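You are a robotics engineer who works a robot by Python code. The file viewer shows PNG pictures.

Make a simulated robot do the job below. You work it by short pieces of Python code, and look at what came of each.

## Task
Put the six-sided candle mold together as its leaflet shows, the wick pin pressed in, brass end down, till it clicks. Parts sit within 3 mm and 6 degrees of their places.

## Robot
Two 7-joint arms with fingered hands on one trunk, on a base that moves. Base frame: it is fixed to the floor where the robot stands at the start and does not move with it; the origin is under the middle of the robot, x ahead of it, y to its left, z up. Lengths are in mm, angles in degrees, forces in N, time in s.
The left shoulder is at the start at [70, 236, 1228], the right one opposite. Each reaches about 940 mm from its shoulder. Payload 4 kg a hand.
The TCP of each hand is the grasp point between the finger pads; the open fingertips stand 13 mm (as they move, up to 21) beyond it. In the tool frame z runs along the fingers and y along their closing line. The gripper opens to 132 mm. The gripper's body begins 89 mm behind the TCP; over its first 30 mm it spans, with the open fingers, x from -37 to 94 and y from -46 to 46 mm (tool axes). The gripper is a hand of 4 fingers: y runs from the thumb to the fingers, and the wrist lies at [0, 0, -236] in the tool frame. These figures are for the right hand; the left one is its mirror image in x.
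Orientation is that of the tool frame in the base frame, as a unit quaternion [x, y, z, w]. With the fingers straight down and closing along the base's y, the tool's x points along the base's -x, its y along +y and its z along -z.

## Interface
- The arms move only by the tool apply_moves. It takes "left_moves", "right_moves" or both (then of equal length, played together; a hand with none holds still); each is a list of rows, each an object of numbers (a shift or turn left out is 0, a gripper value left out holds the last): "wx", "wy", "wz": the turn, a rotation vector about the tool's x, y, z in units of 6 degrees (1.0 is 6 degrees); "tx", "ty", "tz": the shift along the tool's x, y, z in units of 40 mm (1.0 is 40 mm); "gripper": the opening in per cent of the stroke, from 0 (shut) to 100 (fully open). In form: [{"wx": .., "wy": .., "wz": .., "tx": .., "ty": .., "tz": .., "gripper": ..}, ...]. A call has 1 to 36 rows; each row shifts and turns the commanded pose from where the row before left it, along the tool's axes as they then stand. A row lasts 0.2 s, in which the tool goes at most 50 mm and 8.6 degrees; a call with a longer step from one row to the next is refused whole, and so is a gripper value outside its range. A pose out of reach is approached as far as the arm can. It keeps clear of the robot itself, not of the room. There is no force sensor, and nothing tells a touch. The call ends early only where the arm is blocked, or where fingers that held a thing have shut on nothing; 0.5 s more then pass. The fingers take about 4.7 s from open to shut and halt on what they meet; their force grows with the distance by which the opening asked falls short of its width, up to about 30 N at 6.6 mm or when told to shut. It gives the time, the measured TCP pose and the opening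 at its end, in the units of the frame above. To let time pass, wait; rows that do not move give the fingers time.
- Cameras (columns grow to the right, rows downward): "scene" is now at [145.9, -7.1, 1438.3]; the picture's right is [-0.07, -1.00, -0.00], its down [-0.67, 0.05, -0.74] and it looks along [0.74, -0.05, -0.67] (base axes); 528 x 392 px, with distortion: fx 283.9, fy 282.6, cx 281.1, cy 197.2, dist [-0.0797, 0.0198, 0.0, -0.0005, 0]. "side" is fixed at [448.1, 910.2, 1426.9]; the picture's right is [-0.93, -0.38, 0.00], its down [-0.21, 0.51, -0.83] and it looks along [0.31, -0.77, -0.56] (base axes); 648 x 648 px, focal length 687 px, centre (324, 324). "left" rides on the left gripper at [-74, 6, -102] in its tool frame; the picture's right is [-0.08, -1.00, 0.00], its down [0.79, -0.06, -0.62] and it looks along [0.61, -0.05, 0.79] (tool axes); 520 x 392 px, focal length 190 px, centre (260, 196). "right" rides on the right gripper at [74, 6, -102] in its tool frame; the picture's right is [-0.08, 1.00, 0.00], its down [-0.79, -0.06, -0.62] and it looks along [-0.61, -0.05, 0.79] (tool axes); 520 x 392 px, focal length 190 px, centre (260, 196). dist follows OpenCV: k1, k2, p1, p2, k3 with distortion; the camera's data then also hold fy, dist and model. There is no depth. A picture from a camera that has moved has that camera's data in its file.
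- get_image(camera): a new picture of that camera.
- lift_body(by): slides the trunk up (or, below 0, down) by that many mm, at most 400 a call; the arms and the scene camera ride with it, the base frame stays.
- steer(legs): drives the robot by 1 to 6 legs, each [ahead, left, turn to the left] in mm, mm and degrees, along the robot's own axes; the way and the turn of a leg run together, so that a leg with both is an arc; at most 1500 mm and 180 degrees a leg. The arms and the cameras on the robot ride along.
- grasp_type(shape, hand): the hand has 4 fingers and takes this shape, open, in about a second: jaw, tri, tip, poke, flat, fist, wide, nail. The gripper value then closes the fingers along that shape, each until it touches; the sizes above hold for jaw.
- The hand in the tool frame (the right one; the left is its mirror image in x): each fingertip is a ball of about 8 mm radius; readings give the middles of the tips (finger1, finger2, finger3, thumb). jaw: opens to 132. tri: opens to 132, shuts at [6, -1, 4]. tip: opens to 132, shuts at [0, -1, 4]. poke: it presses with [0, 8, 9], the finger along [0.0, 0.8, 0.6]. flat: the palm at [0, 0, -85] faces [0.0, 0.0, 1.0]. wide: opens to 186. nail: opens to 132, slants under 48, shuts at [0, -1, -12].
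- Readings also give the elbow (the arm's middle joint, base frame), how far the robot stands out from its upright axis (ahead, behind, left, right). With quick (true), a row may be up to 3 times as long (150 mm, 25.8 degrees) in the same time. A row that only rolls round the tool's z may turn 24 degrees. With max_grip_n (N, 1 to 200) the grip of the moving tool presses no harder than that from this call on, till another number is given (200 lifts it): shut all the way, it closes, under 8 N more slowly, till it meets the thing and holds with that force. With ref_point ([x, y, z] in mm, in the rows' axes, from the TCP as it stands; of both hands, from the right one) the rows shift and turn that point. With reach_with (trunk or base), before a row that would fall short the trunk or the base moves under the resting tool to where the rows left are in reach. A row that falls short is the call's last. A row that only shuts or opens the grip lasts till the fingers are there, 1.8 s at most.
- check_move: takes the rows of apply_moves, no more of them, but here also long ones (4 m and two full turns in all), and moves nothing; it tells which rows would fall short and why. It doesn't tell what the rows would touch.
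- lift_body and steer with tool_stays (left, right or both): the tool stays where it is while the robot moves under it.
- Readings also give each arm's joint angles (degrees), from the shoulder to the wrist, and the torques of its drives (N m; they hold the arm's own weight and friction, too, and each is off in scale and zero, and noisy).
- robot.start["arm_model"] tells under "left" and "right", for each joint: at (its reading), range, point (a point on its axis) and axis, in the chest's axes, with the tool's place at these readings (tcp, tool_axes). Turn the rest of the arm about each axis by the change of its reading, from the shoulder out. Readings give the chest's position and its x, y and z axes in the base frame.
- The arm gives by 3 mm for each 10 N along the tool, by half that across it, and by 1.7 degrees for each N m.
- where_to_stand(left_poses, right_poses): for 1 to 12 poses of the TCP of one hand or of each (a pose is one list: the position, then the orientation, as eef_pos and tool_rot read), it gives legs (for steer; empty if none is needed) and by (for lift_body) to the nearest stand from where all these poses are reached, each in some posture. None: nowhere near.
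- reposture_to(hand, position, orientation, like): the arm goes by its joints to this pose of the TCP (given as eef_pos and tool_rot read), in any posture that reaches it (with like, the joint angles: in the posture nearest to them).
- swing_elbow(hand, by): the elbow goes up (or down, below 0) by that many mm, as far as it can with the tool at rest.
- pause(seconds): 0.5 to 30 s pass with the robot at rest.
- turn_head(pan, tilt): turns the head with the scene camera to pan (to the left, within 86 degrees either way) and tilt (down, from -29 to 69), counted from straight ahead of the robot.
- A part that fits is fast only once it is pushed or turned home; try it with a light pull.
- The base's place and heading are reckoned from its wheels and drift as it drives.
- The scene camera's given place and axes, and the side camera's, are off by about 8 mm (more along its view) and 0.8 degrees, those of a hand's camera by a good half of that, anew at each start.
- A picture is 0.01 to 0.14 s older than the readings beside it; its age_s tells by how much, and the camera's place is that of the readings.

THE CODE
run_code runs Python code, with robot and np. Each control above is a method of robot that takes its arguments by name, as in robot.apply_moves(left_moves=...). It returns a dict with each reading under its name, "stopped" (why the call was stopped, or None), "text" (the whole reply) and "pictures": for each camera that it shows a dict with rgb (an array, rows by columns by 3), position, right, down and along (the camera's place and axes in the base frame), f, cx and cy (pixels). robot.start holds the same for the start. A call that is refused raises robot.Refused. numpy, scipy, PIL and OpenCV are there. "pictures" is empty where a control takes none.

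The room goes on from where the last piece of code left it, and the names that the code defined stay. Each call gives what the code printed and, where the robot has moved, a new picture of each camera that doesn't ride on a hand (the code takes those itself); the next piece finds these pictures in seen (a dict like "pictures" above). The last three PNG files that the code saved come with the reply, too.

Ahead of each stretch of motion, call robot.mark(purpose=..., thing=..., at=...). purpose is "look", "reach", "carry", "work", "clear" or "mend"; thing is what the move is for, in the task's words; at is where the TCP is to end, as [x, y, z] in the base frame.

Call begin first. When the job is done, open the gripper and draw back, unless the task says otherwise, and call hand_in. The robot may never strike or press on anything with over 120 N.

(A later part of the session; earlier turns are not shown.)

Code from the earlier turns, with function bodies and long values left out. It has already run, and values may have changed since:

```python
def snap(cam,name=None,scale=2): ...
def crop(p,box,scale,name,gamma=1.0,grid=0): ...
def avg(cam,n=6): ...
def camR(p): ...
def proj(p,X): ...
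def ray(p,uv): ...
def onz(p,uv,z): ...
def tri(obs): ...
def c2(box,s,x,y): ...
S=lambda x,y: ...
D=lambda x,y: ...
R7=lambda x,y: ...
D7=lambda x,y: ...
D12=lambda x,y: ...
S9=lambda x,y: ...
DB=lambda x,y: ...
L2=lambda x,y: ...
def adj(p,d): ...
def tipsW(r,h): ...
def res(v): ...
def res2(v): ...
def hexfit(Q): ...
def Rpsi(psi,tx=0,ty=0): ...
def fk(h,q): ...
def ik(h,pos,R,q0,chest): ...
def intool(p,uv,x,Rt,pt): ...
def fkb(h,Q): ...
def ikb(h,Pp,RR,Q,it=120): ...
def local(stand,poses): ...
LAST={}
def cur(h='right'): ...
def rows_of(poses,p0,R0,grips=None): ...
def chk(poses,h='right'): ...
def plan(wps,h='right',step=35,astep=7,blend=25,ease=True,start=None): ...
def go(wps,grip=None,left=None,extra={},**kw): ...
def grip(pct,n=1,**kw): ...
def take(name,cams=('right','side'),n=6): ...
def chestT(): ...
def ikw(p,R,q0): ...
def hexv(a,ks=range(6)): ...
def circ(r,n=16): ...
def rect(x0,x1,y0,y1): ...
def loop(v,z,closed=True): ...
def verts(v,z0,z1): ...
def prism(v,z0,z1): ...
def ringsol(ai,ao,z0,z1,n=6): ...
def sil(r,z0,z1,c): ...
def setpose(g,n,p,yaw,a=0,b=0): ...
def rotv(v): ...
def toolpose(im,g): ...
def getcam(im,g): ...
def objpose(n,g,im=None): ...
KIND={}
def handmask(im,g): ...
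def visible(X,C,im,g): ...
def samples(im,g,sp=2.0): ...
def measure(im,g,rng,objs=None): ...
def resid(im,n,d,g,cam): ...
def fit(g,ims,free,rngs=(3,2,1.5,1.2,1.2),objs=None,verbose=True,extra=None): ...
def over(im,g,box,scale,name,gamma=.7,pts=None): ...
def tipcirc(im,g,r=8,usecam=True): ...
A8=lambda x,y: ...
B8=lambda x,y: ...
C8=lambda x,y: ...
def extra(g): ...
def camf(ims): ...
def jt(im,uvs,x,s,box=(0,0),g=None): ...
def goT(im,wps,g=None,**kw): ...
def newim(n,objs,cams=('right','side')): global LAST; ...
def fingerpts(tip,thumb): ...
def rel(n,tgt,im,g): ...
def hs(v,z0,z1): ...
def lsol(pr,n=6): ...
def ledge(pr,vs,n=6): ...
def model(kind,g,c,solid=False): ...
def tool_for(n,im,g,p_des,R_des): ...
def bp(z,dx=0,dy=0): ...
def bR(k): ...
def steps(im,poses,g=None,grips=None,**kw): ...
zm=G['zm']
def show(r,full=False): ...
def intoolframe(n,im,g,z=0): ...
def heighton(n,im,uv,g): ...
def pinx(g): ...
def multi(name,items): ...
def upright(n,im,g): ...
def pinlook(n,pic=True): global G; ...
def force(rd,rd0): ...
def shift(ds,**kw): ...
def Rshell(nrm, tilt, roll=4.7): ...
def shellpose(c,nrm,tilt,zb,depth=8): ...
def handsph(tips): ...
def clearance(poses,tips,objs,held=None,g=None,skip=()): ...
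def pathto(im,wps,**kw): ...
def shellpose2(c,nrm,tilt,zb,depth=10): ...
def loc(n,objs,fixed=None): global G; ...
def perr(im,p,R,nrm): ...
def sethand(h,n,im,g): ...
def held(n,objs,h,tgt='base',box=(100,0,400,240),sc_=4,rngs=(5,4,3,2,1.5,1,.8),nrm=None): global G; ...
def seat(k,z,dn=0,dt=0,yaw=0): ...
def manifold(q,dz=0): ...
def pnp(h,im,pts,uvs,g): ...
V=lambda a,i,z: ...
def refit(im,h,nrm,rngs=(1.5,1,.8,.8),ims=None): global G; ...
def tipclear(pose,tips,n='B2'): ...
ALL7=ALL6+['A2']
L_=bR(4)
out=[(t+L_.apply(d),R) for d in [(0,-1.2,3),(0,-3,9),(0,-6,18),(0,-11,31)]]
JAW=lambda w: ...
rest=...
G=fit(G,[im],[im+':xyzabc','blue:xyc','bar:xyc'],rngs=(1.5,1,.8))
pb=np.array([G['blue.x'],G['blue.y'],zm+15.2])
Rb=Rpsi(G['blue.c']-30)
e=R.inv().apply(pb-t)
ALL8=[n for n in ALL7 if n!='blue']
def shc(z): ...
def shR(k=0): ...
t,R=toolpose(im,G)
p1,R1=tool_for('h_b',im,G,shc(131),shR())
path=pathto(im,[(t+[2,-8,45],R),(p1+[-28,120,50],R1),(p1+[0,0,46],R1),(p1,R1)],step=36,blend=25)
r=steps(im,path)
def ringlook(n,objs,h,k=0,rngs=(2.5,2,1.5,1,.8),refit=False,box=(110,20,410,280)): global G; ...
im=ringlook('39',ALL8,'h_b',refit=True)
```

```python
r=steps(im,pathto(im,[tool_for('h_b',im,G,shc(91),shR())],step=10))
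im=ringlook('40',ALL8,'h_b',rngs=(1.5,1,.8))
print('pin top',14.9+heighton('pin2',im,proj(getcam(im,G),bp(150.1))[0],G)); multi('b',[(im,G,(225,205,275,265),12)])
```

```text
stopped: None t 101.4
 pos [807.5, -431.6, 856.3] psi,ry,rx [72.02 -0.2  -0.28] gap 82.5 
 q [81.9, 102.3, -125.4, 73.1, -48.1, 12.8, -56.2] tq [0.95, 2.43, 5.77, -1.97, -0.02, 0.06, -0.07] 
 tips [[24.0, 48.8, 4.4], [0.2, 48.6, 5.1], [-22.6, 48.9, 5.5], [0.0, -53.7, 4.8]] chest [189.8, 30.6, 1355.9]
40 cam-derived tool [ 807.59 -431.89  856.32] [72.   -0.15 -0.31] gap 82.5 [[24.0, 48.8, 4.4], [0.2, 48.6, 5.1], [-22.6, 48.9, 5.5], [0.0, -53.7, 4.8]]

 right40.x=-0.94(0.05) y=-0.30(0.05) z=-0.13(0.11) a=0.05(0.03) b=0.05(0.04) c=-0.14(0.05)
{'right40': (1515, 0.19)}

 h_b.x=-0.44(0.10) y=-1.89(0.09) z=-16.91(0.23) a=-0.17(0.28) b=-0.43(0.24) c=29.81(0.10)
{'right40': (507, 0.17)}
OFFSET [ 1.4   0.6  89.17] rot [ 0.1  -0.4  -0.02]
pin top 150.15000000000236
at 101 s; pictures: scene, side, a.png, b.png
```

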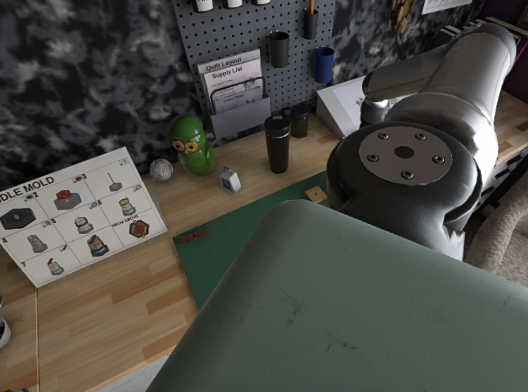

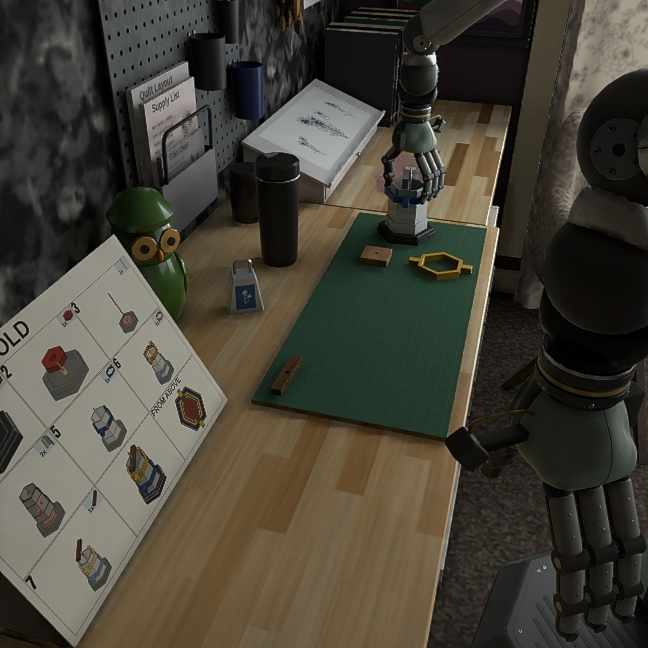

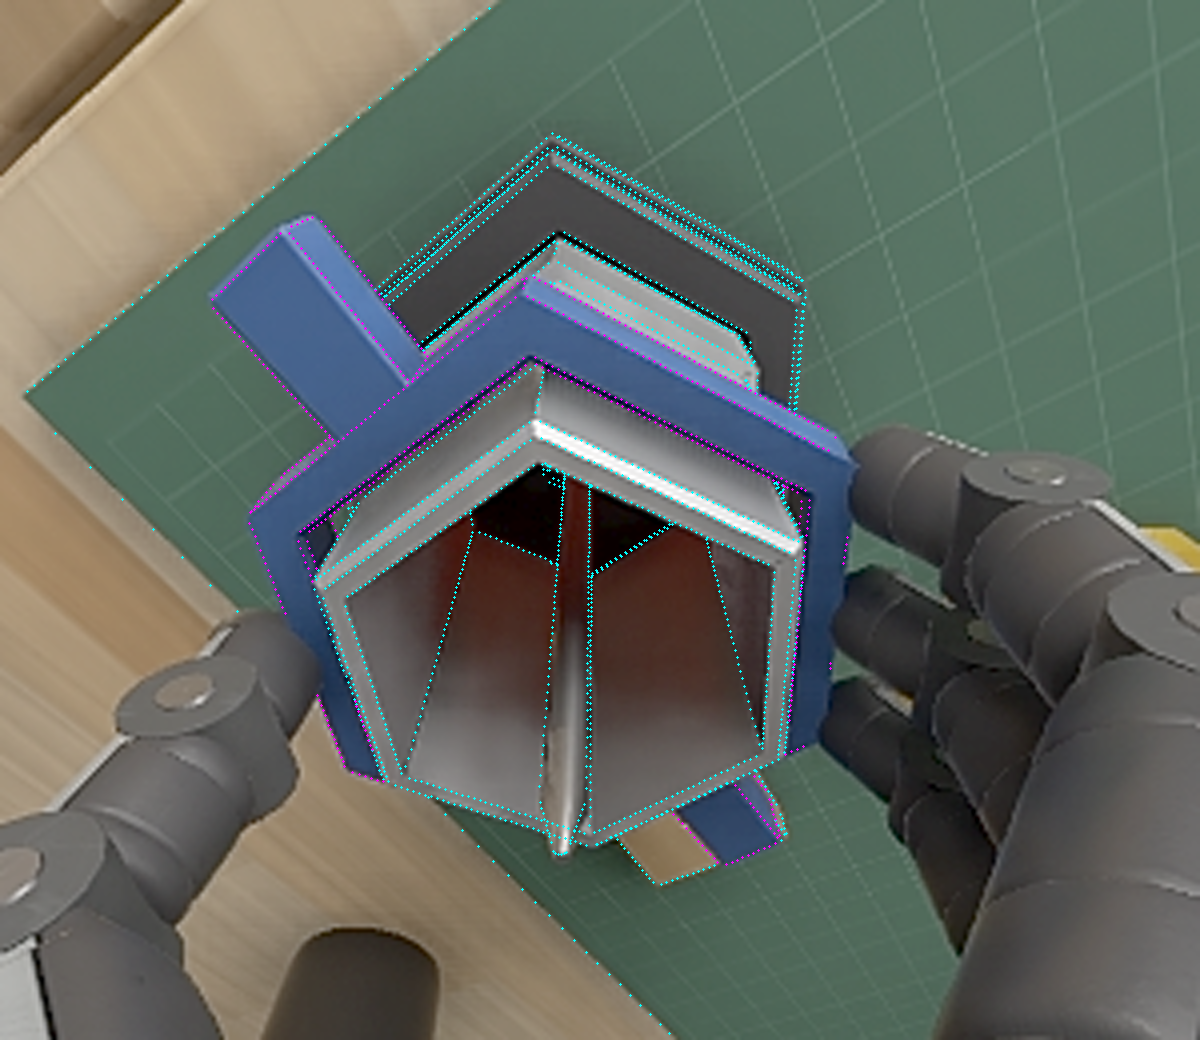

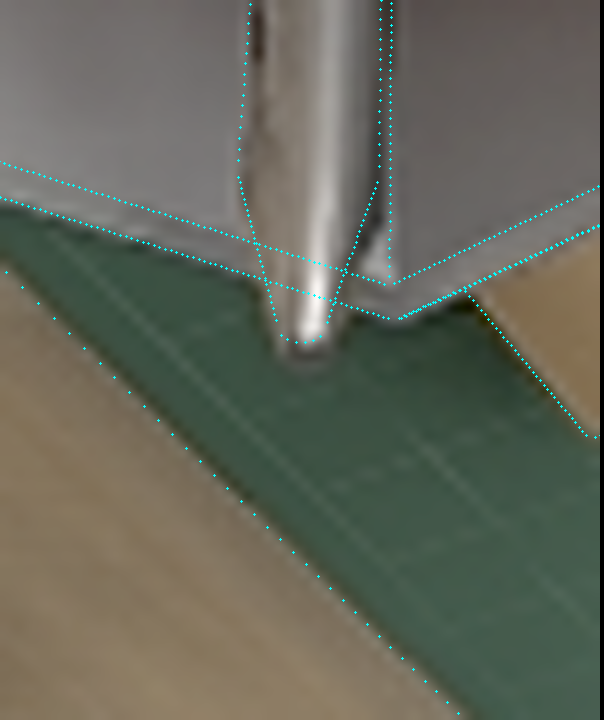

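```python
setpose(G,'h_b',(-.75,-1.68,-15.94),29.95,.2,-.1)
def fixedlook(n,objs,h,k=0,box=(110,20,410,300)):
    global G
    im=loc(n,objs+[h]); g=fit(G,[im],[h+':xyzabc'],objs=[h],rngs=(2,1.5,1,.8)); p,R=objpose(h,G,im)
    print('OFFSET',p-shc(0),'rot',np.degrees((R*shR(k).inv()).as_rotvec())); over(im,G,box,4,'a',.6); return im
Rn=objpose('h_b',G,im)[1]; print(np.degrees((Rn*shR().inv()).as_rotvec()))
r=steps(im,[tool_for('h_b',im,G,shc(z),Rn) for z in (89.2,87.8,86.2,84.6,82.5,80,77)])
im=fixedlook('41',ALL8,'h_b')
```

```text
[-0.1   0.06  0.13]
stopped: None t 103.4
 pos [804.4, -431.6, 844.3] psi,ry,rx [72.02 -0.39 -0.14] gap 82.4 
 q [77.8, 100.0, -126.7, 72.4, -42.8, 14.8, -53.2] tq [2.3, 3.86, 5.22, -1.98, -0.11, 0.05, -0.12] 
 tips [[24.0, 48.8, 4.4], [0.2, 48.6, 5.1], [-22.6, 48.9, 5.5], [0.0, -53.7, 4.8]] chest [189.4, 29.8, 1356.9]
41 cam-derived tool [ 805.16 -432.25  843.89] [71.99 -0.3  -0.23] gap 82.4 [[24.0, 48.8, 4.4], [0.2, 48.6, 5.1], [-22.6, 48.9, 5.5], [0.0, -53.7, 4.8]]

 right41.x=0.33(0.04) y=-0.30(0.04) z=-0.27(0.10) a=-0.02(0.03) b=0.13(0.04) c=-0.13(0.05)
{'right41': (1545, 0.19)}

 h_b.x=-0.91(0.10) y=-1.68(0.10) z=-15.98(0.25) a=0.68(0.34) b=0.68(0.25) c=30.05(0.12)
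{'right41': (442, 0.19)}
OFFSET [-0.05  0.01 77.57] rot [-0.09 -0.02  0.12]
at 103 s; pictures: scene, side, a.png
```

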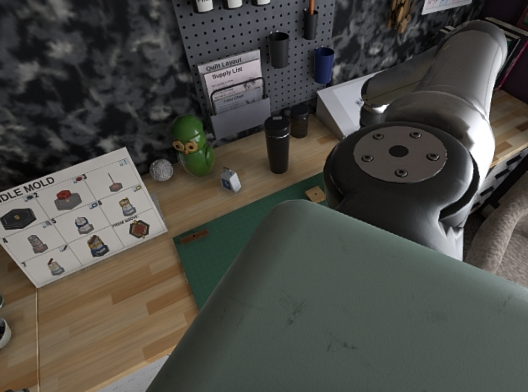

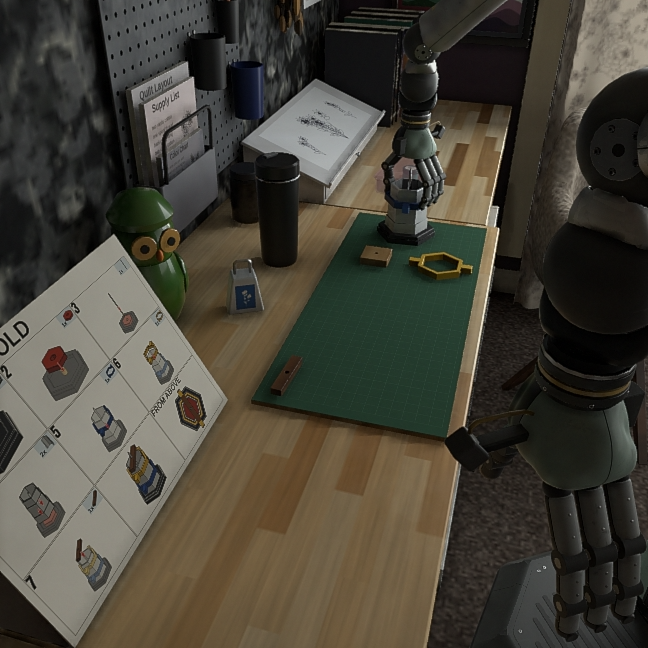

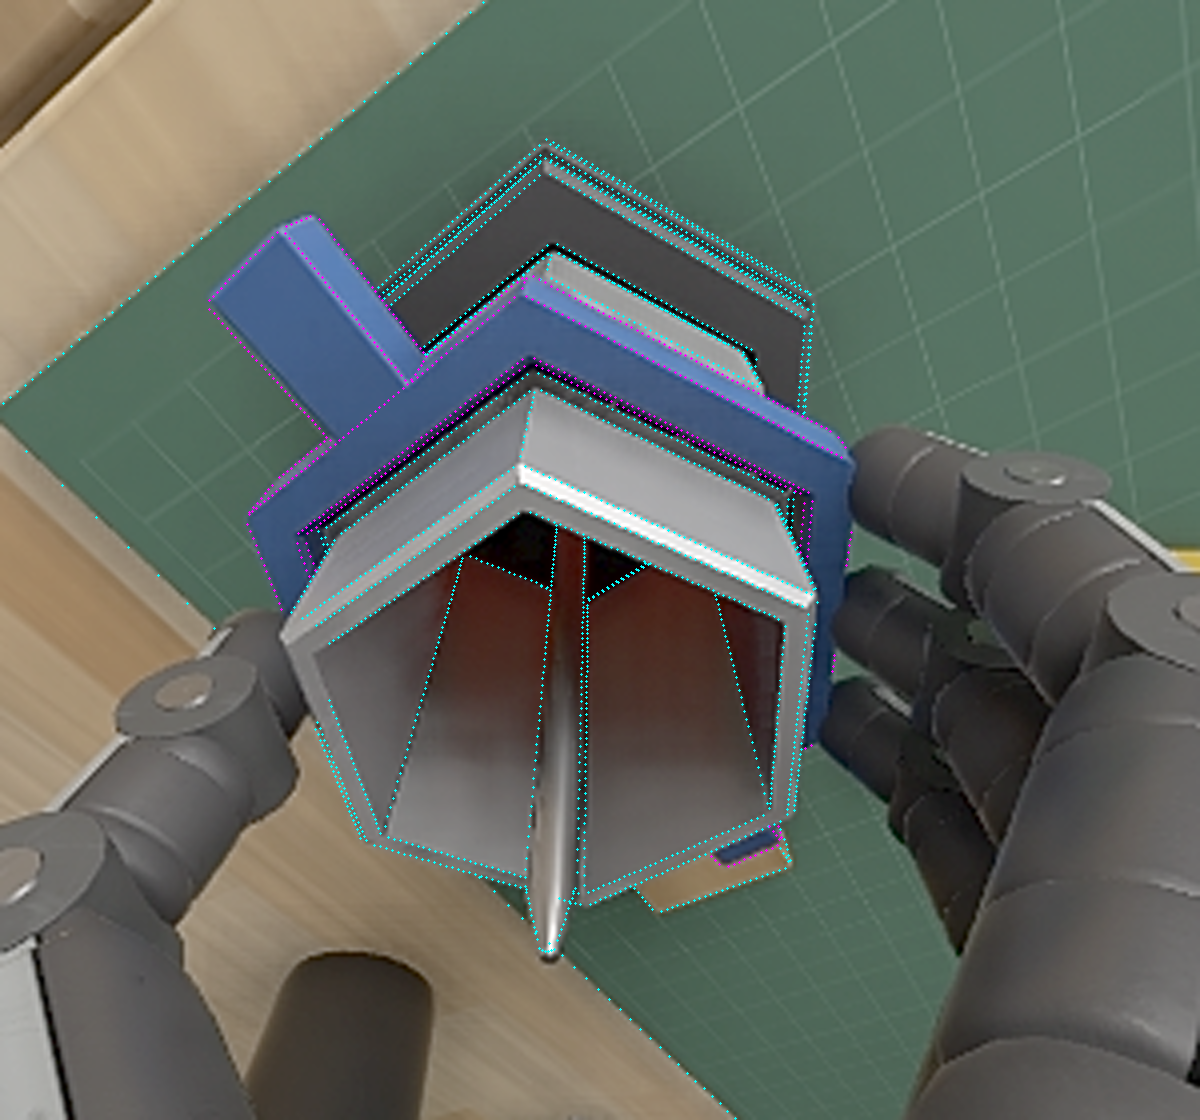

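```python
Rn=objpose('h_b',G,im)[1]
path=[tool_for('h_b',im,G,shc(z),Rn) for z in (75,71,66,61,57,54,51.8)]
clearance(path,LAST['right_fingertips'],ALL8)
r=steps(im,path)
im=fixedlook('42',ALL8,'h_b',box=(110,20,410,340))
assert objpose('h_b',G,im)[0][2]-zm<54.5
robot.mark(purpose='clear',thing='blue ring',at=list(map(float,shc(180))))
r=grip(80,1)
KIND['blue2']='blue'; setpose(G,'blue2',shc(41.7)-[0,0,zm],shR().as_euler('zyx',degrees=True)[0]); ALL9=ALL8+['blue2']
im=loc('43',ALL9,ALL8)
G1=fit(G,[im,'side43'],['blue2:xyzabc'],objs=['blue2'],rngs=(2,1.5,1,.8)); over(im,G1,(110,20,410,340),3.5,'b',.6); over('side43',G1,(360,150,460,255),8,'c',.6)
```

```text
7 rows; {'base': (33.5, 'f4.0', 6), 'red2': (30.4, 'f4.0', 6), 'pin2': (2.5, 'palm', 6), 'B2': (0.3, 'f3.0', 6), 'A2': (0.4, 'f1.0', 6)}
stopped: None t 105.7
 pos [807.4, -432.8, 817.1] psi,ry,rx [72.02 -0.39 -0.14] gap 82.4 
 q [68.9, 94.9, -128.0, 69.8, -32.8, 18.6, -46.9] tq [2.14, 5.98, 3.96, -2.94, 0.11, 0.02, -0.05] 
 tips [[24.0, 48.8, 4.4], [0.2, 48.6, 5.1], [-22.6, 48.9, 5.5], [0.0, -53.7, 4.8]] chest [189.4, 30.0, 1356.9]
42 cam-derived tool [ 807.13 -432.98  817.24] [72.01 -0.25 -0.19] gap 82.4 [[24.0, 48.8, 4.4], [0.2, 48.6, 5.1], [-22.6, 48.9, 5.5], [0.0, -53.7, 4.8]]

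 right42.x=-0.77(0.03) y=-0.11(0.03) z=-0.00(0.08) a=-0.13(0.03) b=0.14(0.03) c=-0.13(0.05)
{'right42': (1486, 0.2)}

 h_b.x=-0.94(0.10) y=-1.43(0.17) z=-14.34(0.62) a=1.25(0.49) b=-0.24(0.43) c=30.10(0.14)
{'right42': (395, 0.18)}
OFFSET [ 0.81 -0.55 51.19] rot [-0.17  0.06  0.14]
stopped: None t 107.2
 pos [807.5, -433.0, 817.1] psi,ry,rx [72.02 -0.36 -0.3 ] gap 104.9 
 q [68.9, 94.9, -128.0, 69.8, -32.8, 18.6, -46.9] tq [2.78, 6.31, 3.93, -2.07, -0.02, 0.04, -0.11] 
 tips [[22.7, 60.6, 4.6], [-0.2, 60.9, 5.1], [-23.5, 60.5, 5.6], [-0.2, -61.9, 4.5]] chest [189.5, 29.9, 1356.9]
43 cam-derived tool [ 807.21 -433.19  817.23] [72.01 -0.24 -0.3 ] gap 104.9 [[22.7, 60.6, 4.6], [-0.2, 60.9, 5.1], [-23.5, 60.5, 5.6], [-0.2, -61.9, 4.5]]

 right43.x=-0.80(0.03) y=-0.18(0.03) z=0.11(0.08) a=-0.04(0.03) b=0.09(0.03) c=-0.12(0.04)
{'right43': (1565, 0.21)}

 blue2.x=806.83(0.13) y=-433.65(0.10) z=41.08(0.31) a=0.18(0.33) b=0.95(0.46) c=102.87(0.14)
{'right43': (390, 0.17), 'side43': (79, 0.25)}
at 107 s; pictures: scene, side, a.png, b.png, c.png
```

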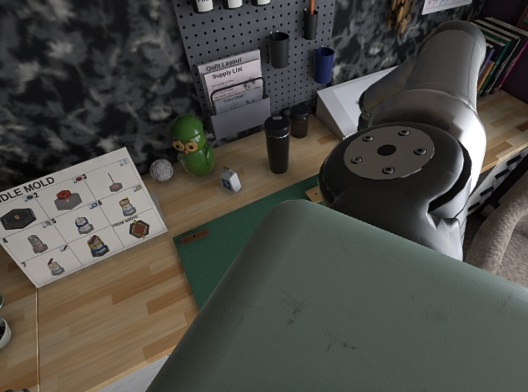

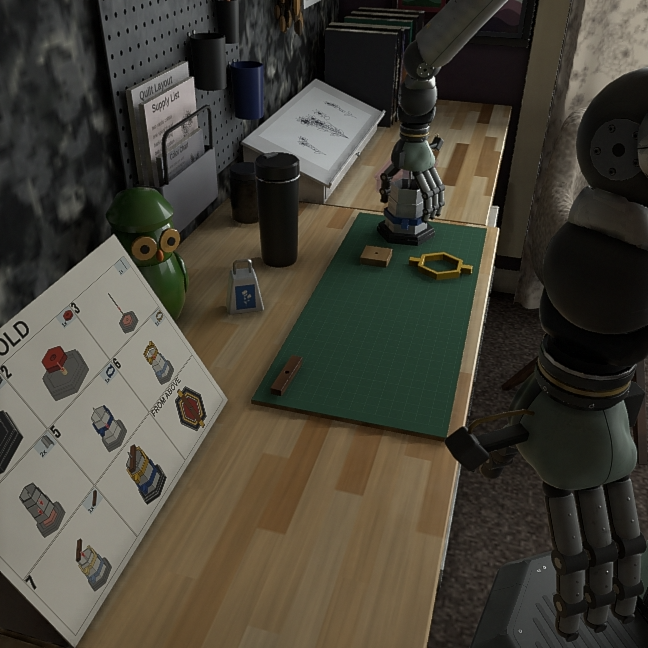

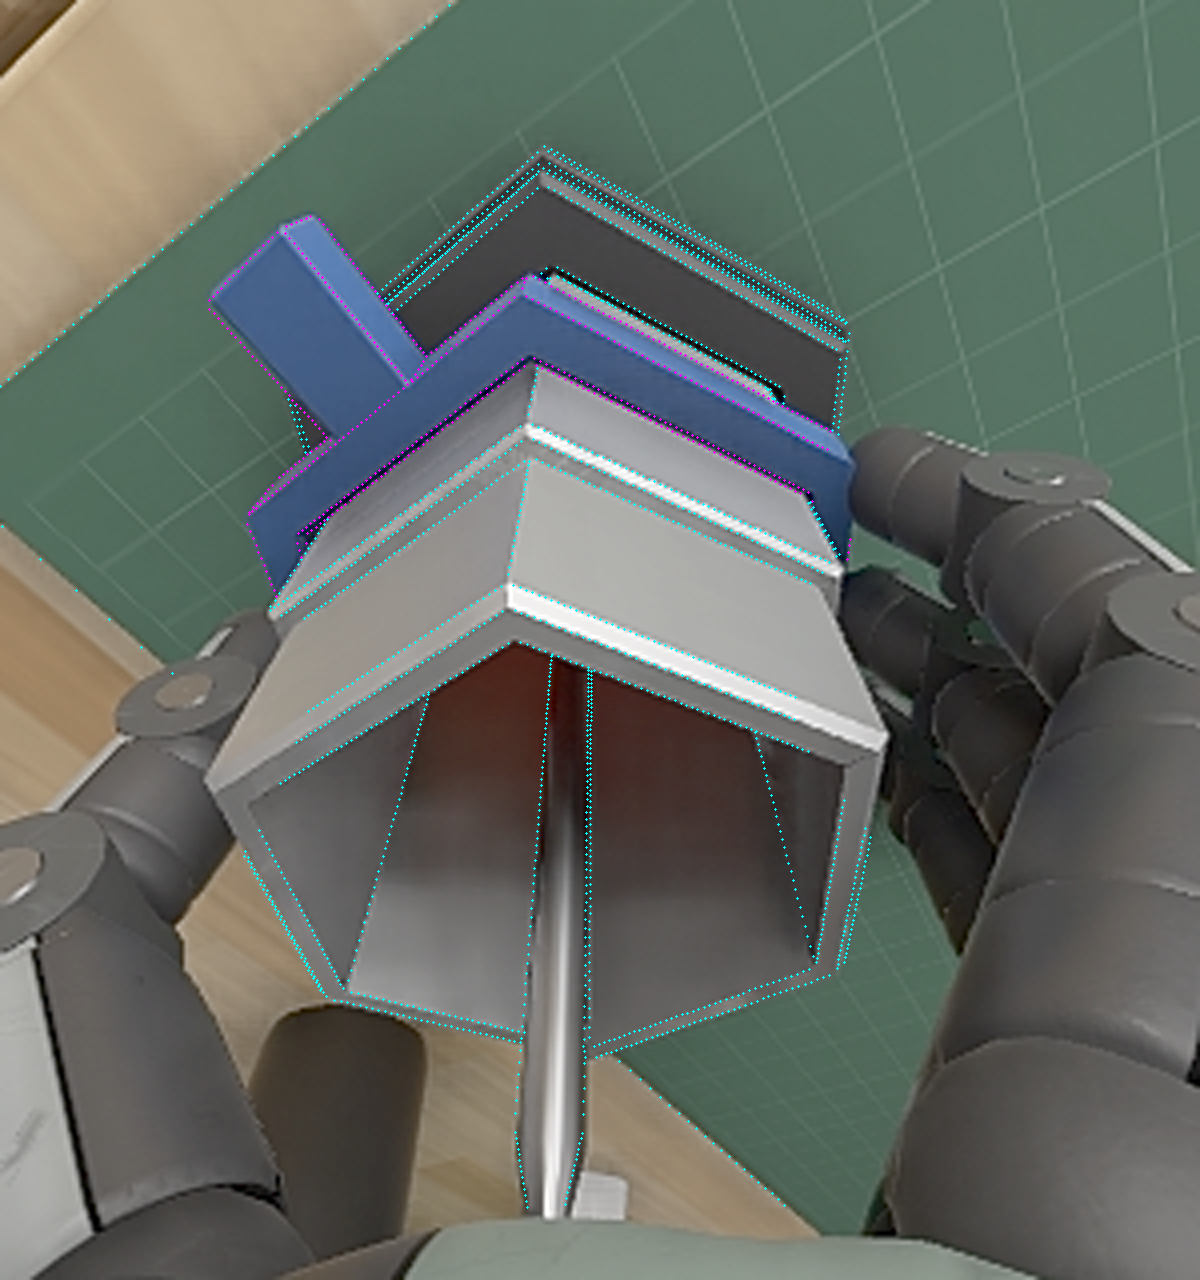

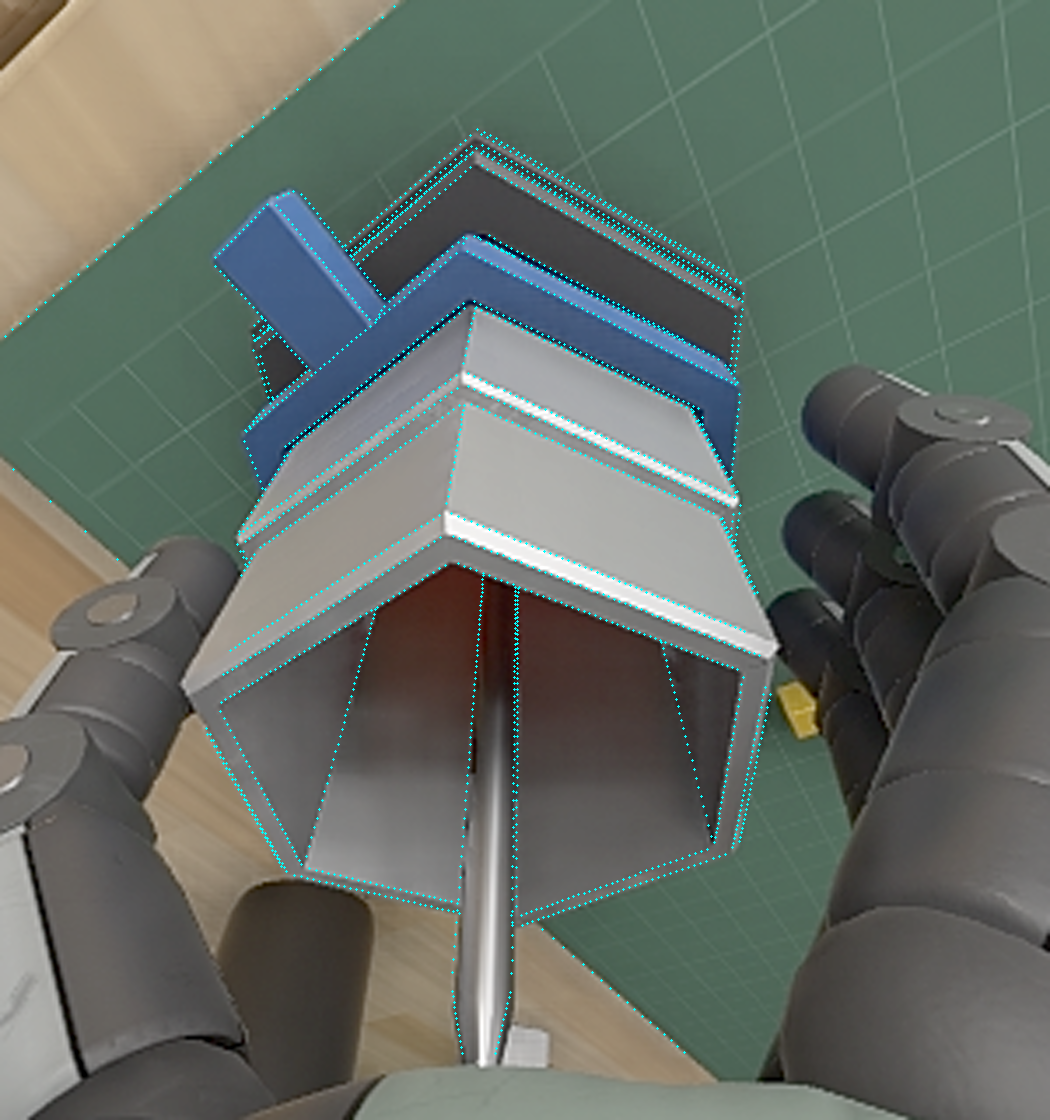

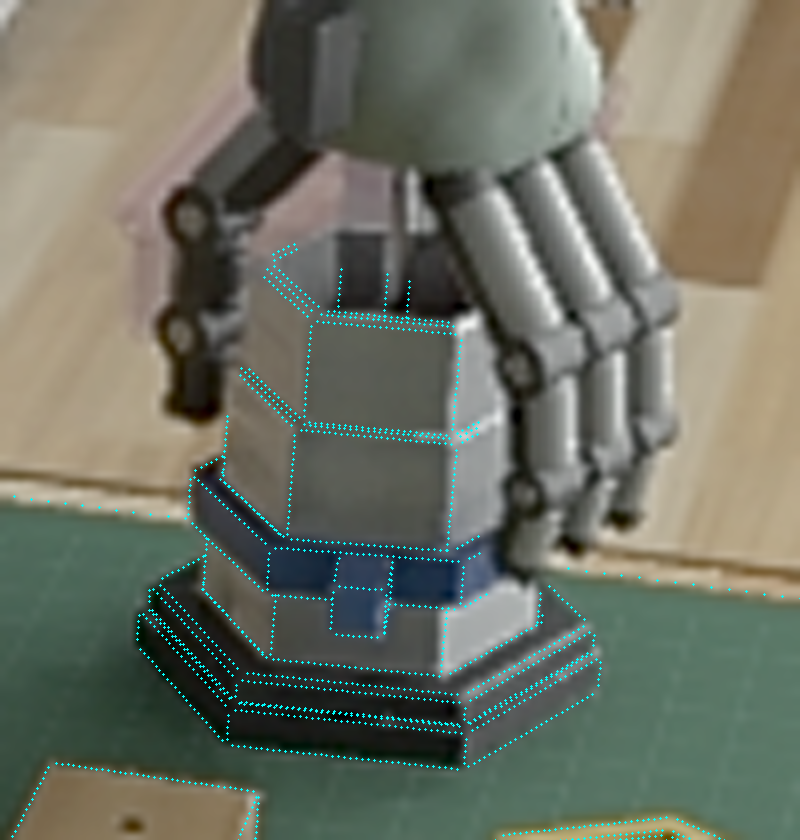

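```python
G=G1; G['blue2.a']=G['blue2.b']=0; G['blue2.z']=41.6
t,R=toolpose(im,G)
py=np.array([G['yel.x'],G['yel.y'],zm+14.3]); Ry=Rpsi(G['yel.c']+30)
path=pathto(im,[(t+[0,0,112],R),(py+[0,0,150],Ry),(py+[0,0,30],Ry)],step=32,blend=30)
clearance([(t,R)]+path+[(py,Ry)],LAST['right_fingertips'],ALL9)
pw=np.array([G['bar.x'],G['bar.y'],zm+13.6]); Rw=Rpsi(93.5)
print(robot.check_move(right_moves=rows_of(path+[(py,Ry),(py+[0,0,160],Rpsi(90)),(shc(190),Rpsi(131.7)),(shc(100),Rpsi(131.7)),(shc(180),Rpsi(131.7)),(pw+[0,0,60],Rw),(pw,Rw),(pw+[0,0,60],Rw),(shc(180),Rpsi(101.7)),(shc(128),Rpsi(101.7))],t,R))['text'])
```

```text
17 rows; {'mat': (0.4, 'f4.0', 16), 'yel': (1.9, 'f3.0', 16), 'base': (24.9, 'f4.0', 16), 'red2': (30.3, 'f4.0', 0), 'pin2': (1.9, 'palm', 0), 'B2': (5.6, 'f3.1', 0), 'A2': (4.6, 'f1.1', 0), 'blue2': (0.9, 'f3.0', 0)}
every row is in reach
right fingertips at the last pose, as now bent (base frame): [[751.0, -468.0, 873.0], [746.0, -445.0, 873.0], [743.0, -423.0, 873.0], [867.0, -421.0, 875.0]]
at 107 s; pictures: scene, side
```

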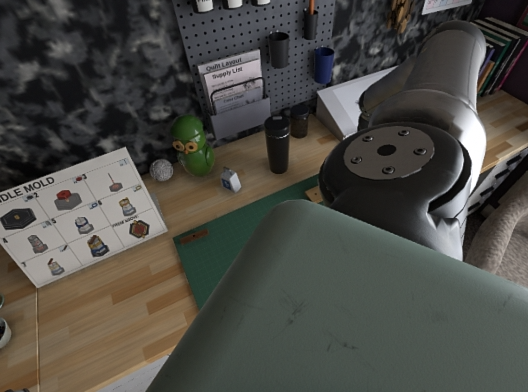

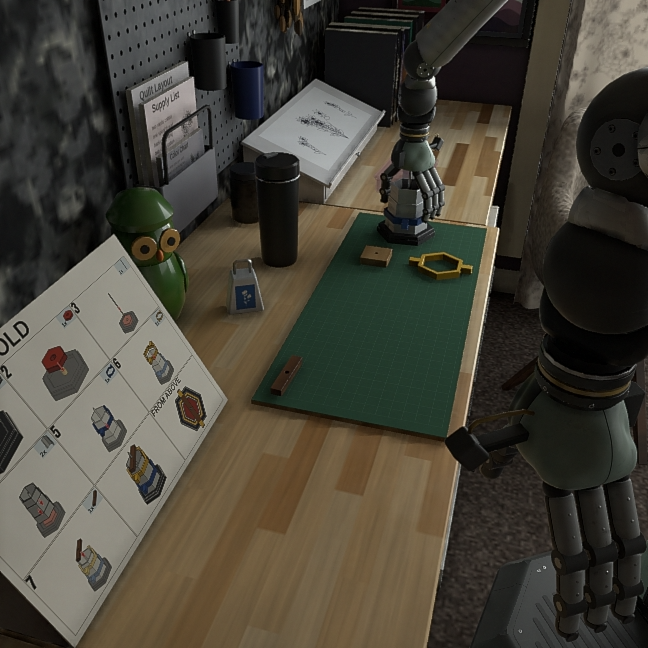

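```python
path=pathto(im,[(t+[0,0,116],R),(py+[14,-16,150],Ry),(py+[0,0,70],Ry),(py+[0,0,28],Ry)],step=32,blend=28)
clearance(path[3:],LAST['right_fingertips'],ALL9)
robot.mark(purpose='reach',thing='yellow ring of the mold',at=list(map(float,py)))
r=steps(im,path,grips=[None]*8+[75]*(len(path)-8))
im=loc('44',ALL9)
G=fit(G,[im],[im+':xyzabc','yel:xyc'],rngs=(1.5,1,.8))
over(im,G,(0,0,520,392),2.4,'a',.6)
```

```text
12 rows; {'mat': (28.4, 'f4.0', 11), 'yel': (14.5, 'f4.0', 11), 'base': (30.0, 'f4.0', 11), 'pin2': (16.4, 'f4.0', 3), 'B2': (33.4, 'f4.0', 6.75), 'A2': (37.0, 'f4.0', 0), 'blue2': (32.5, 'f4.0', 8)}
stopped: None t 110.7
 pos [692.8, -307.3, 794.3] psi,ry,rx [36.62 -0.11  0.04] gap 99.1 
 q [68.1, 100.5, -129.0, 102.2, -29.4, -6.8, 0.0] tq [1.88, 4.9, 3.8, -0.4, -0.02, 0.04, -0.11] 
 tips [[22.9, 57.2, 5.1], [0.3, 57.0, 4.8], [-23.1, 58.5, 5.9], [1.1, -59.0, 3.8]] chest [190.1, 30.7, 1358.5]
44 cam-derived tool [ 692.9  -307.25  794.38] [36.64 -0.11  0.03] gap 99.1 [[22.9, 57.2, 5.1], [0.3, 57.0, 4.8], [-23.1, 58.5, 5.9], [1.1, -59.0, 3.8]]

 right44.x=0.36(0.07) y=-0.58(0.06) z=-0.79(0.11) a=0.20(0.04) b=0.09(0.07) c=-0.06(0.03)
{'right44': (1890, 0.2)}

 right44.x=-0.19(0.11) y=-0.13(0.10) z=-0.62(0.11) a=0.11(0.04) b=-0.01(0.07) c=-0.11(0.04)
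 yel.x=693.67(0.11) y=-307.56(0.11) c=6.70(0.10)
{'right44': (1855, 0.14)}
at 111 s; pictures: scene, side, a.png
```

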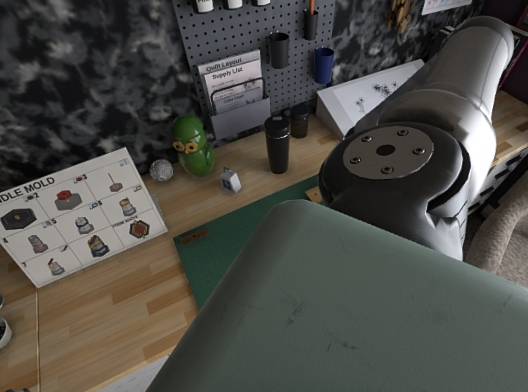

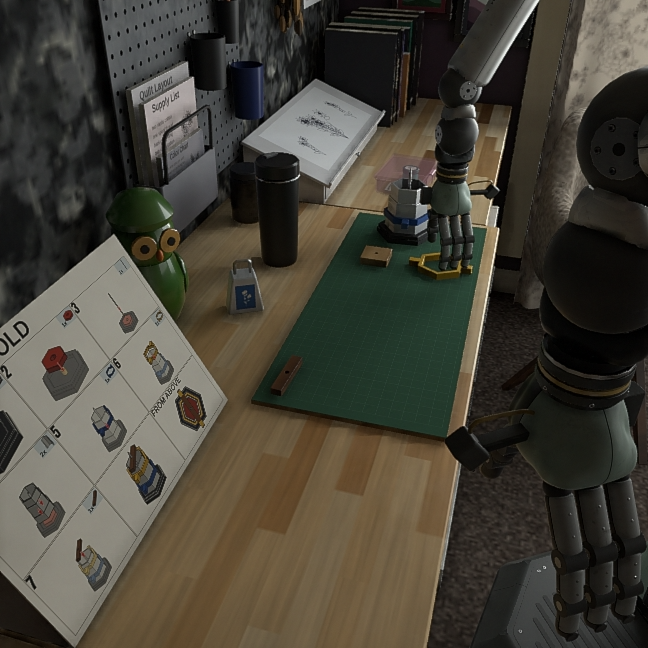

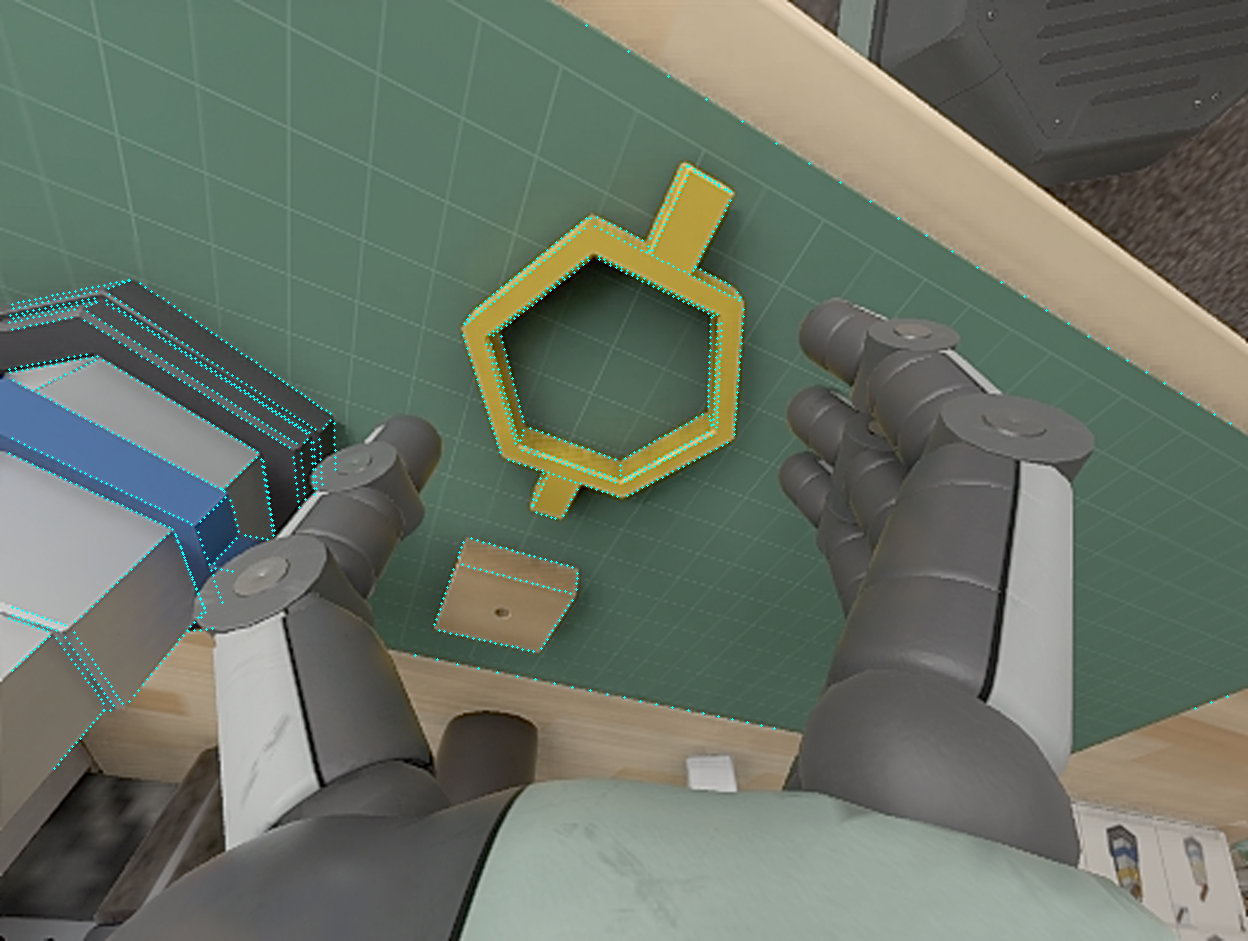

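```python
py=np.array([G['yel.x'],G['yel.y'],zm+15.4]); Ry=Rpsi(G['yel.c']+30)
r=steps(im,pathto(im,[(py,Ry)],step=10))
im=loc('45',ALL9); t,R=toolpose(im,G); e=R.inv().apply(py-t); print('err',e)
assert np.abs(e).max()<2.8
d=(py-t)*.8; d[2]=min(d[2],0)
r=shift([d,(0,0,0)],grips=[0,0],max_grip_n=12)
ALL10=[n for n in ALL9 if n!='yel']; sethand('h_y','yel',im,G)
im=held('46',ALL10,'h_y',tgt='yel',box=(110,40,410,280),rngs=(3,2,1.5,1,.8))
t,R=toolpose(im,G); p1,R1=tool_for('h_y',im,G,shc(124),shR())
path=pathto(im,[(t+[0,0,50],Rpsi(45)),(t+[12,-12,160],Rpsi(100)),(p1+[0,0,52],R1),(p1,R1)],step=30,astep=8,blend=25)
clearance(path,LAST['right_fingertips'],ALL10,'h_y')
```

```text
stopped: None t 111.9
 pos [694.6, -307.2, 765.2] psi,ry,rx [36.62  0.   -0.  ] gap 99.1 
 q [57.2, 94.3, -125.1, 98.1, -22.0, -5.2, 3.2] tq [2.89, 8.19, 3.11, -0.19, -0.05, 0.01, -0.07] 
 tips [[22.9, 57.2, 5.1], [0.3, 57.0, 4.8], [-23.1, 58.5, 5.9], [1.1, -59.0, 3.8]] chest [189.8, 30.2, 1357.7]
45 cam-derived tool [ 694.67 -307.56  765.43] [36.63 -0.02  0.03] gap 99.1 [[22.9, 57.2, 5.1], [0.3, 57.0, 4.8], [-23.1, 58.5, 5.9], [1.1, -59.0, 3.8]]

 right45.x=0.39(0.04) y=-0.29(0.04) z=0.27(0.08) a=0.09(0.03) b=-0.04(0.05) c=-0.06(0.03)
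{'right45': (1770, 0.17)}
err [0.94 1.07 0.17]
stopped: None t 112.8
 pos [694.2, -308.1, 765.3] psi,ry,rx [36.62 -0.11  0.04] gap 87.0 
 q [57.2, 94.3, -125.1, 98.3, -22.0, -5.4, 3.2] tq [2.24, 7.89, 3.6, 0.1, -0.02, 0.07, -0.11] 
 tips [[22.9, 49.1, 4.7], [-0.6, 48.3, 5.5], [-23.1, 50.6, 6.4], [-0.6, -54.5, 4.0]] chest [189.6, 30.2, 1357.7]
46 cam-derived tool [ 694.37 -308.08  765.51] [36.63 -0.09  0.01] gap 87.0 [[22.9, 49.1, 4.7], [-0.6, 48.3, 5.5], [-23.1, 50.6, 6.4], [-0.6, -54.5, 4.0]]

 right46.x=0.09(0.10) y=0.58(0.12) z=-0.09(0.17) a=0.10(0.06) b=-0.08(0.08) c=0.02(0.05)
{'right46': (946, 0.2)}

 h_y.x=-0.63(0.08) y=-1.78(0.05) z=-15.72(0.13) a=-0.08(0.18) b=0.11(0.16) c=-29.79(0.08)
{'right46': (788, 0.09)}
h_y world [ 695.06 -309.28  749.7 ] rel [ 1.39 -1.72 -0.42] yaw,tilt [ 6.86 -0.12 -0.02] axis [ -0.22   0.04 100.  ] | tgt yaw 6.697425888321019
17 rows; {'mat': (14.5, 'held', 0), 'base': (33.3, 'f4.0', 0), 'pin2': (20.8, 'held', 11.75), 'B2': (7.4, 'held', 16), 'A2': (7.4, 'held', 16), 'blue2': (28.7, 'f4.0', 2.25)}
at 113 s; pictures: scene, side, a.png
```

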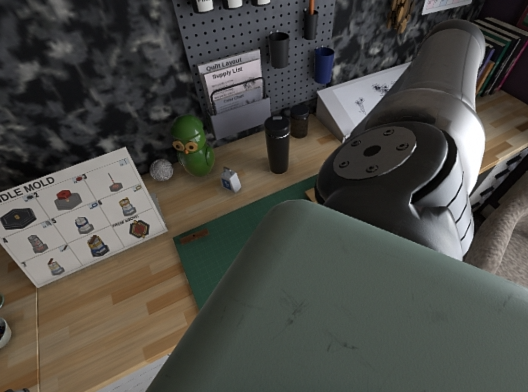

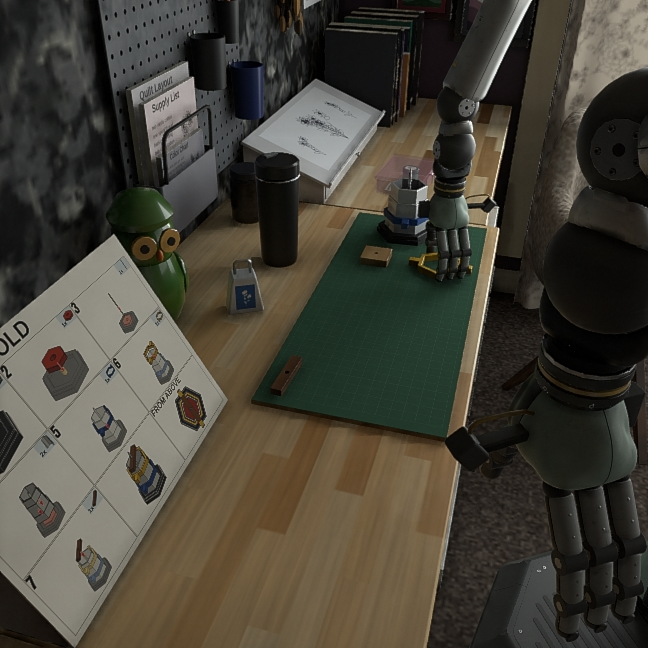

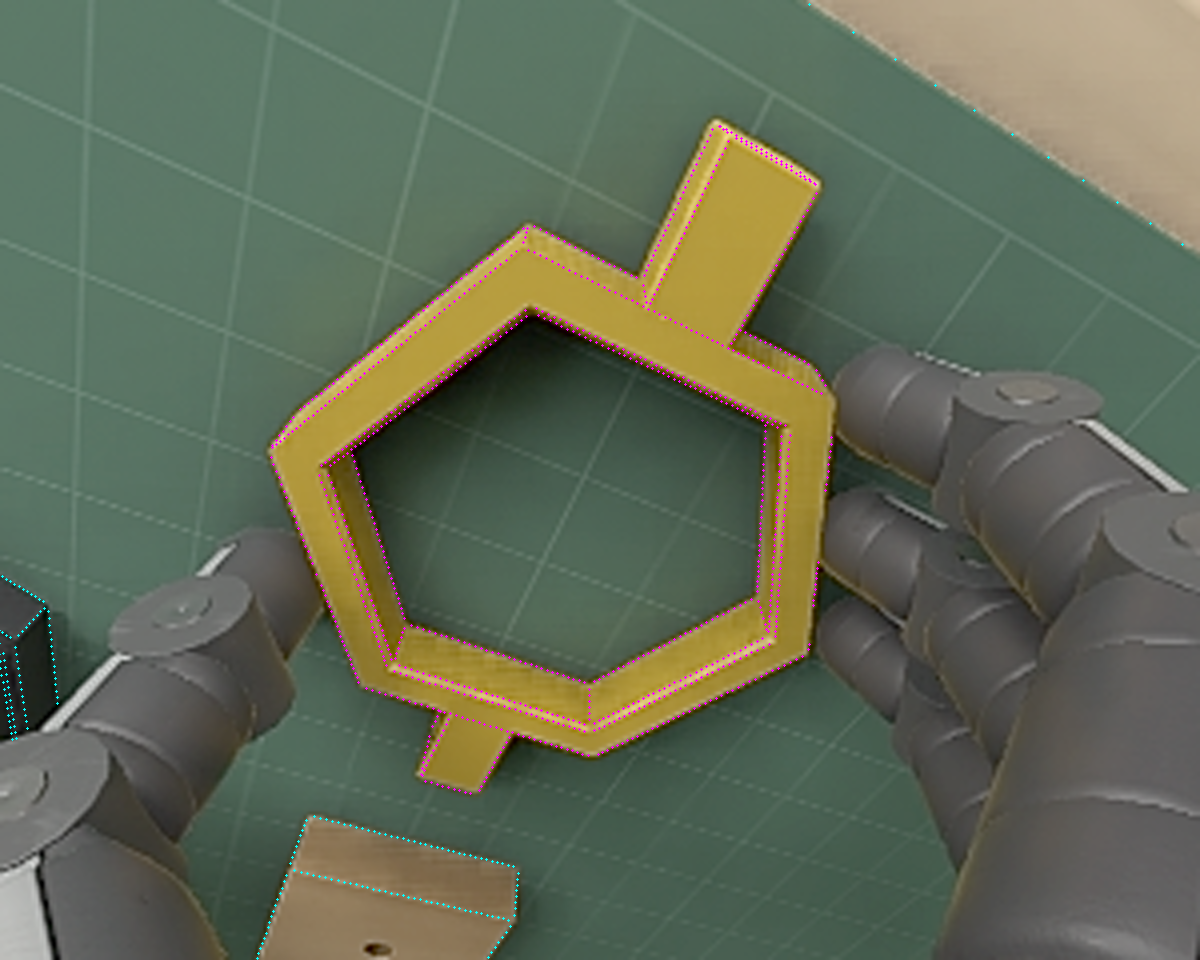

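```python
im=held('47',ALL10,'h_y',tgt='yel',box=(110,40,410,280),rngs=(3,2,1.5,1,.8)); print(LAST['time_s'])
```

```text
47 cam-derived tool [ 694.37 -308.08  765.51] [36.63 -0.09  0.01] gap 87.0 [[22.9, 49.1, 4.7], [-0.6, 48.3, 5.5], [-23.1, 50.6, 6.4], [-0.6, -54.5, 4.0]]

 right47.x=0.09(0.10) y=0.58(0.12) z=-0.09(0.17) a=0.10(0.06) b=-0.08(0.08) c=0.02(0.05)
{'right47': (945, 0.2)}

 h_y.x=-0.63(0.08) y=-1.78(0.05) z=-15.71(0.13) a=-0.08(0.18) b=0.11(0.16) c=-29.79(0.08)
{'right47': (784, 0.09)}
h_y world [ 695.06 -309.27  749.7 ] rel [ 1.39 -1.71 -0.42] yaw,tilt [ 6.85 -0.12 -0.02] axis [ -0.21   0.04 100.  ] | tgt yaw 6.697425888321019
112.8
at 113 s; pictures: a.png
```

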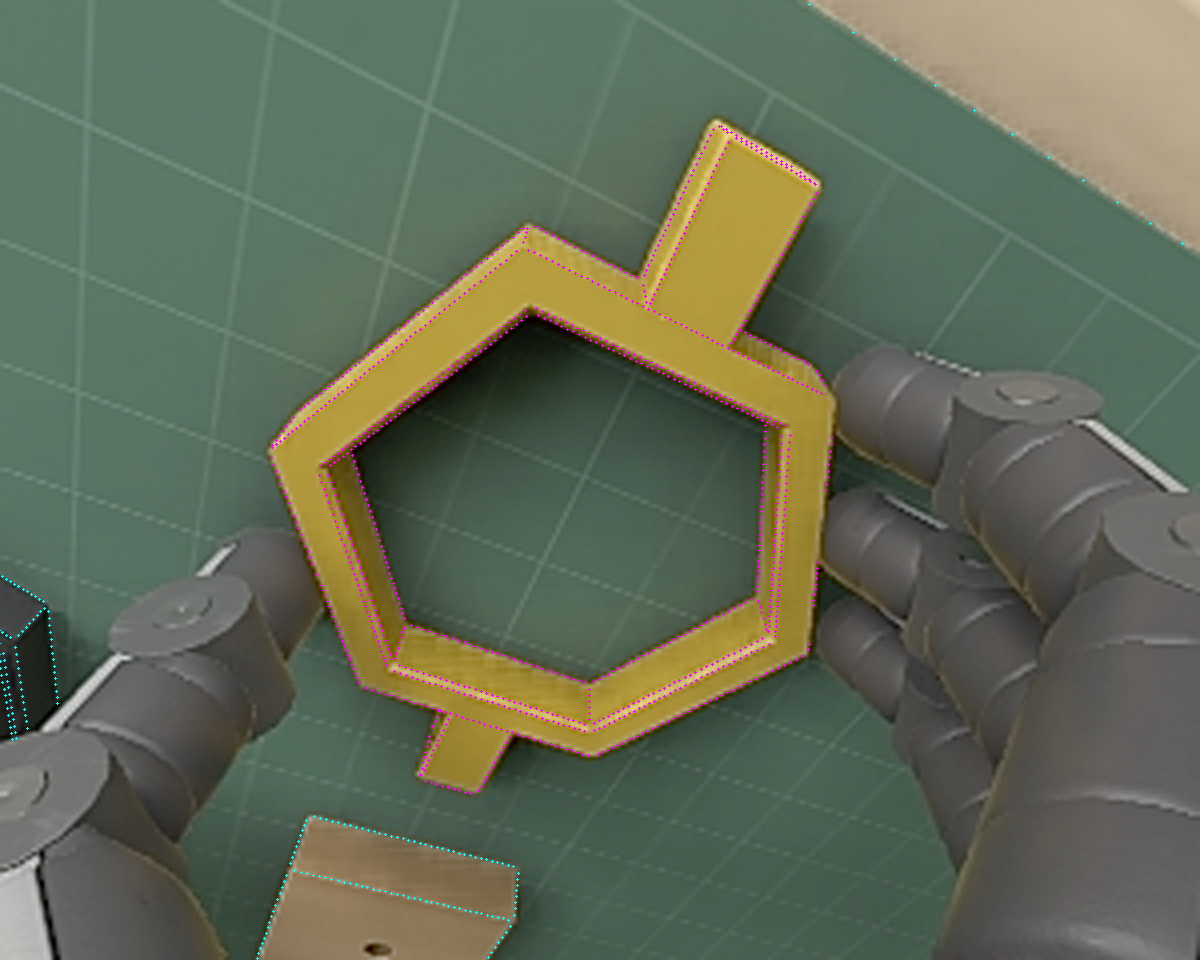

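```python
r=grip(0,4,max_grip_n=12)
im=held('48',ALL10,'h_y',tgt='yel',box=(110,40,410,280),rngs=(3,2,1.5,1,.8))
```

```text
stopped: None t 114.0
 pos [694.3, -308.3, 765.3] psi,ry,rx [36.62 -0.11  0.04] gap 75.9 
 q [57.2, 94.3, -125.1, 98.3, -22.0, -5.4, 3.2] tq [2.26, 7.36, 3.36, -0.11, -0.01, 0.09, -0.1] 
 tips [[22.4, 44.9, 5.3], [0.3, 45.5, 5.0], [-22.9, 44.2, 4.7], [0.7, -50.9, 3.4]] chest [189.7, 30.2, 1357.7]
48 cam-derived tool [ 694.47 -308.26  765.48] [36.62 -0.09  0.01] gap 75.9 [[22.4, 44.9, 5.3], [0.3, 45.5, 5.0], [-22.9, 44.2, 4.7], [0.7, -50.9, 3.4]]

 right48.x=0.10(0.10) y=0.62(0.12) z=-0.13(0.17) a=0.10(0.06) b=-0.07(0.08) c=0.02(0.05)
{'right48': (958, 0.2)}

 h_y.x=-0.67(0.08) y=-1.99(0.05) z=-15.03(0.13) a=0.01(0.18) b=0.10(0.17) c=-29.88(0.08)
{'right48': (760, 0.1)}
h_y world [ 695.27 -309.6   750.31] rel [ 1.6  -2.05  0.19] yaw,tilt [ 6.76 -0.07  0.05] axis [ -0.12  -0.09 100.  ] | tgt yaw 6.697425888321019
at 114 s; pictures: scene, side, a.png
```

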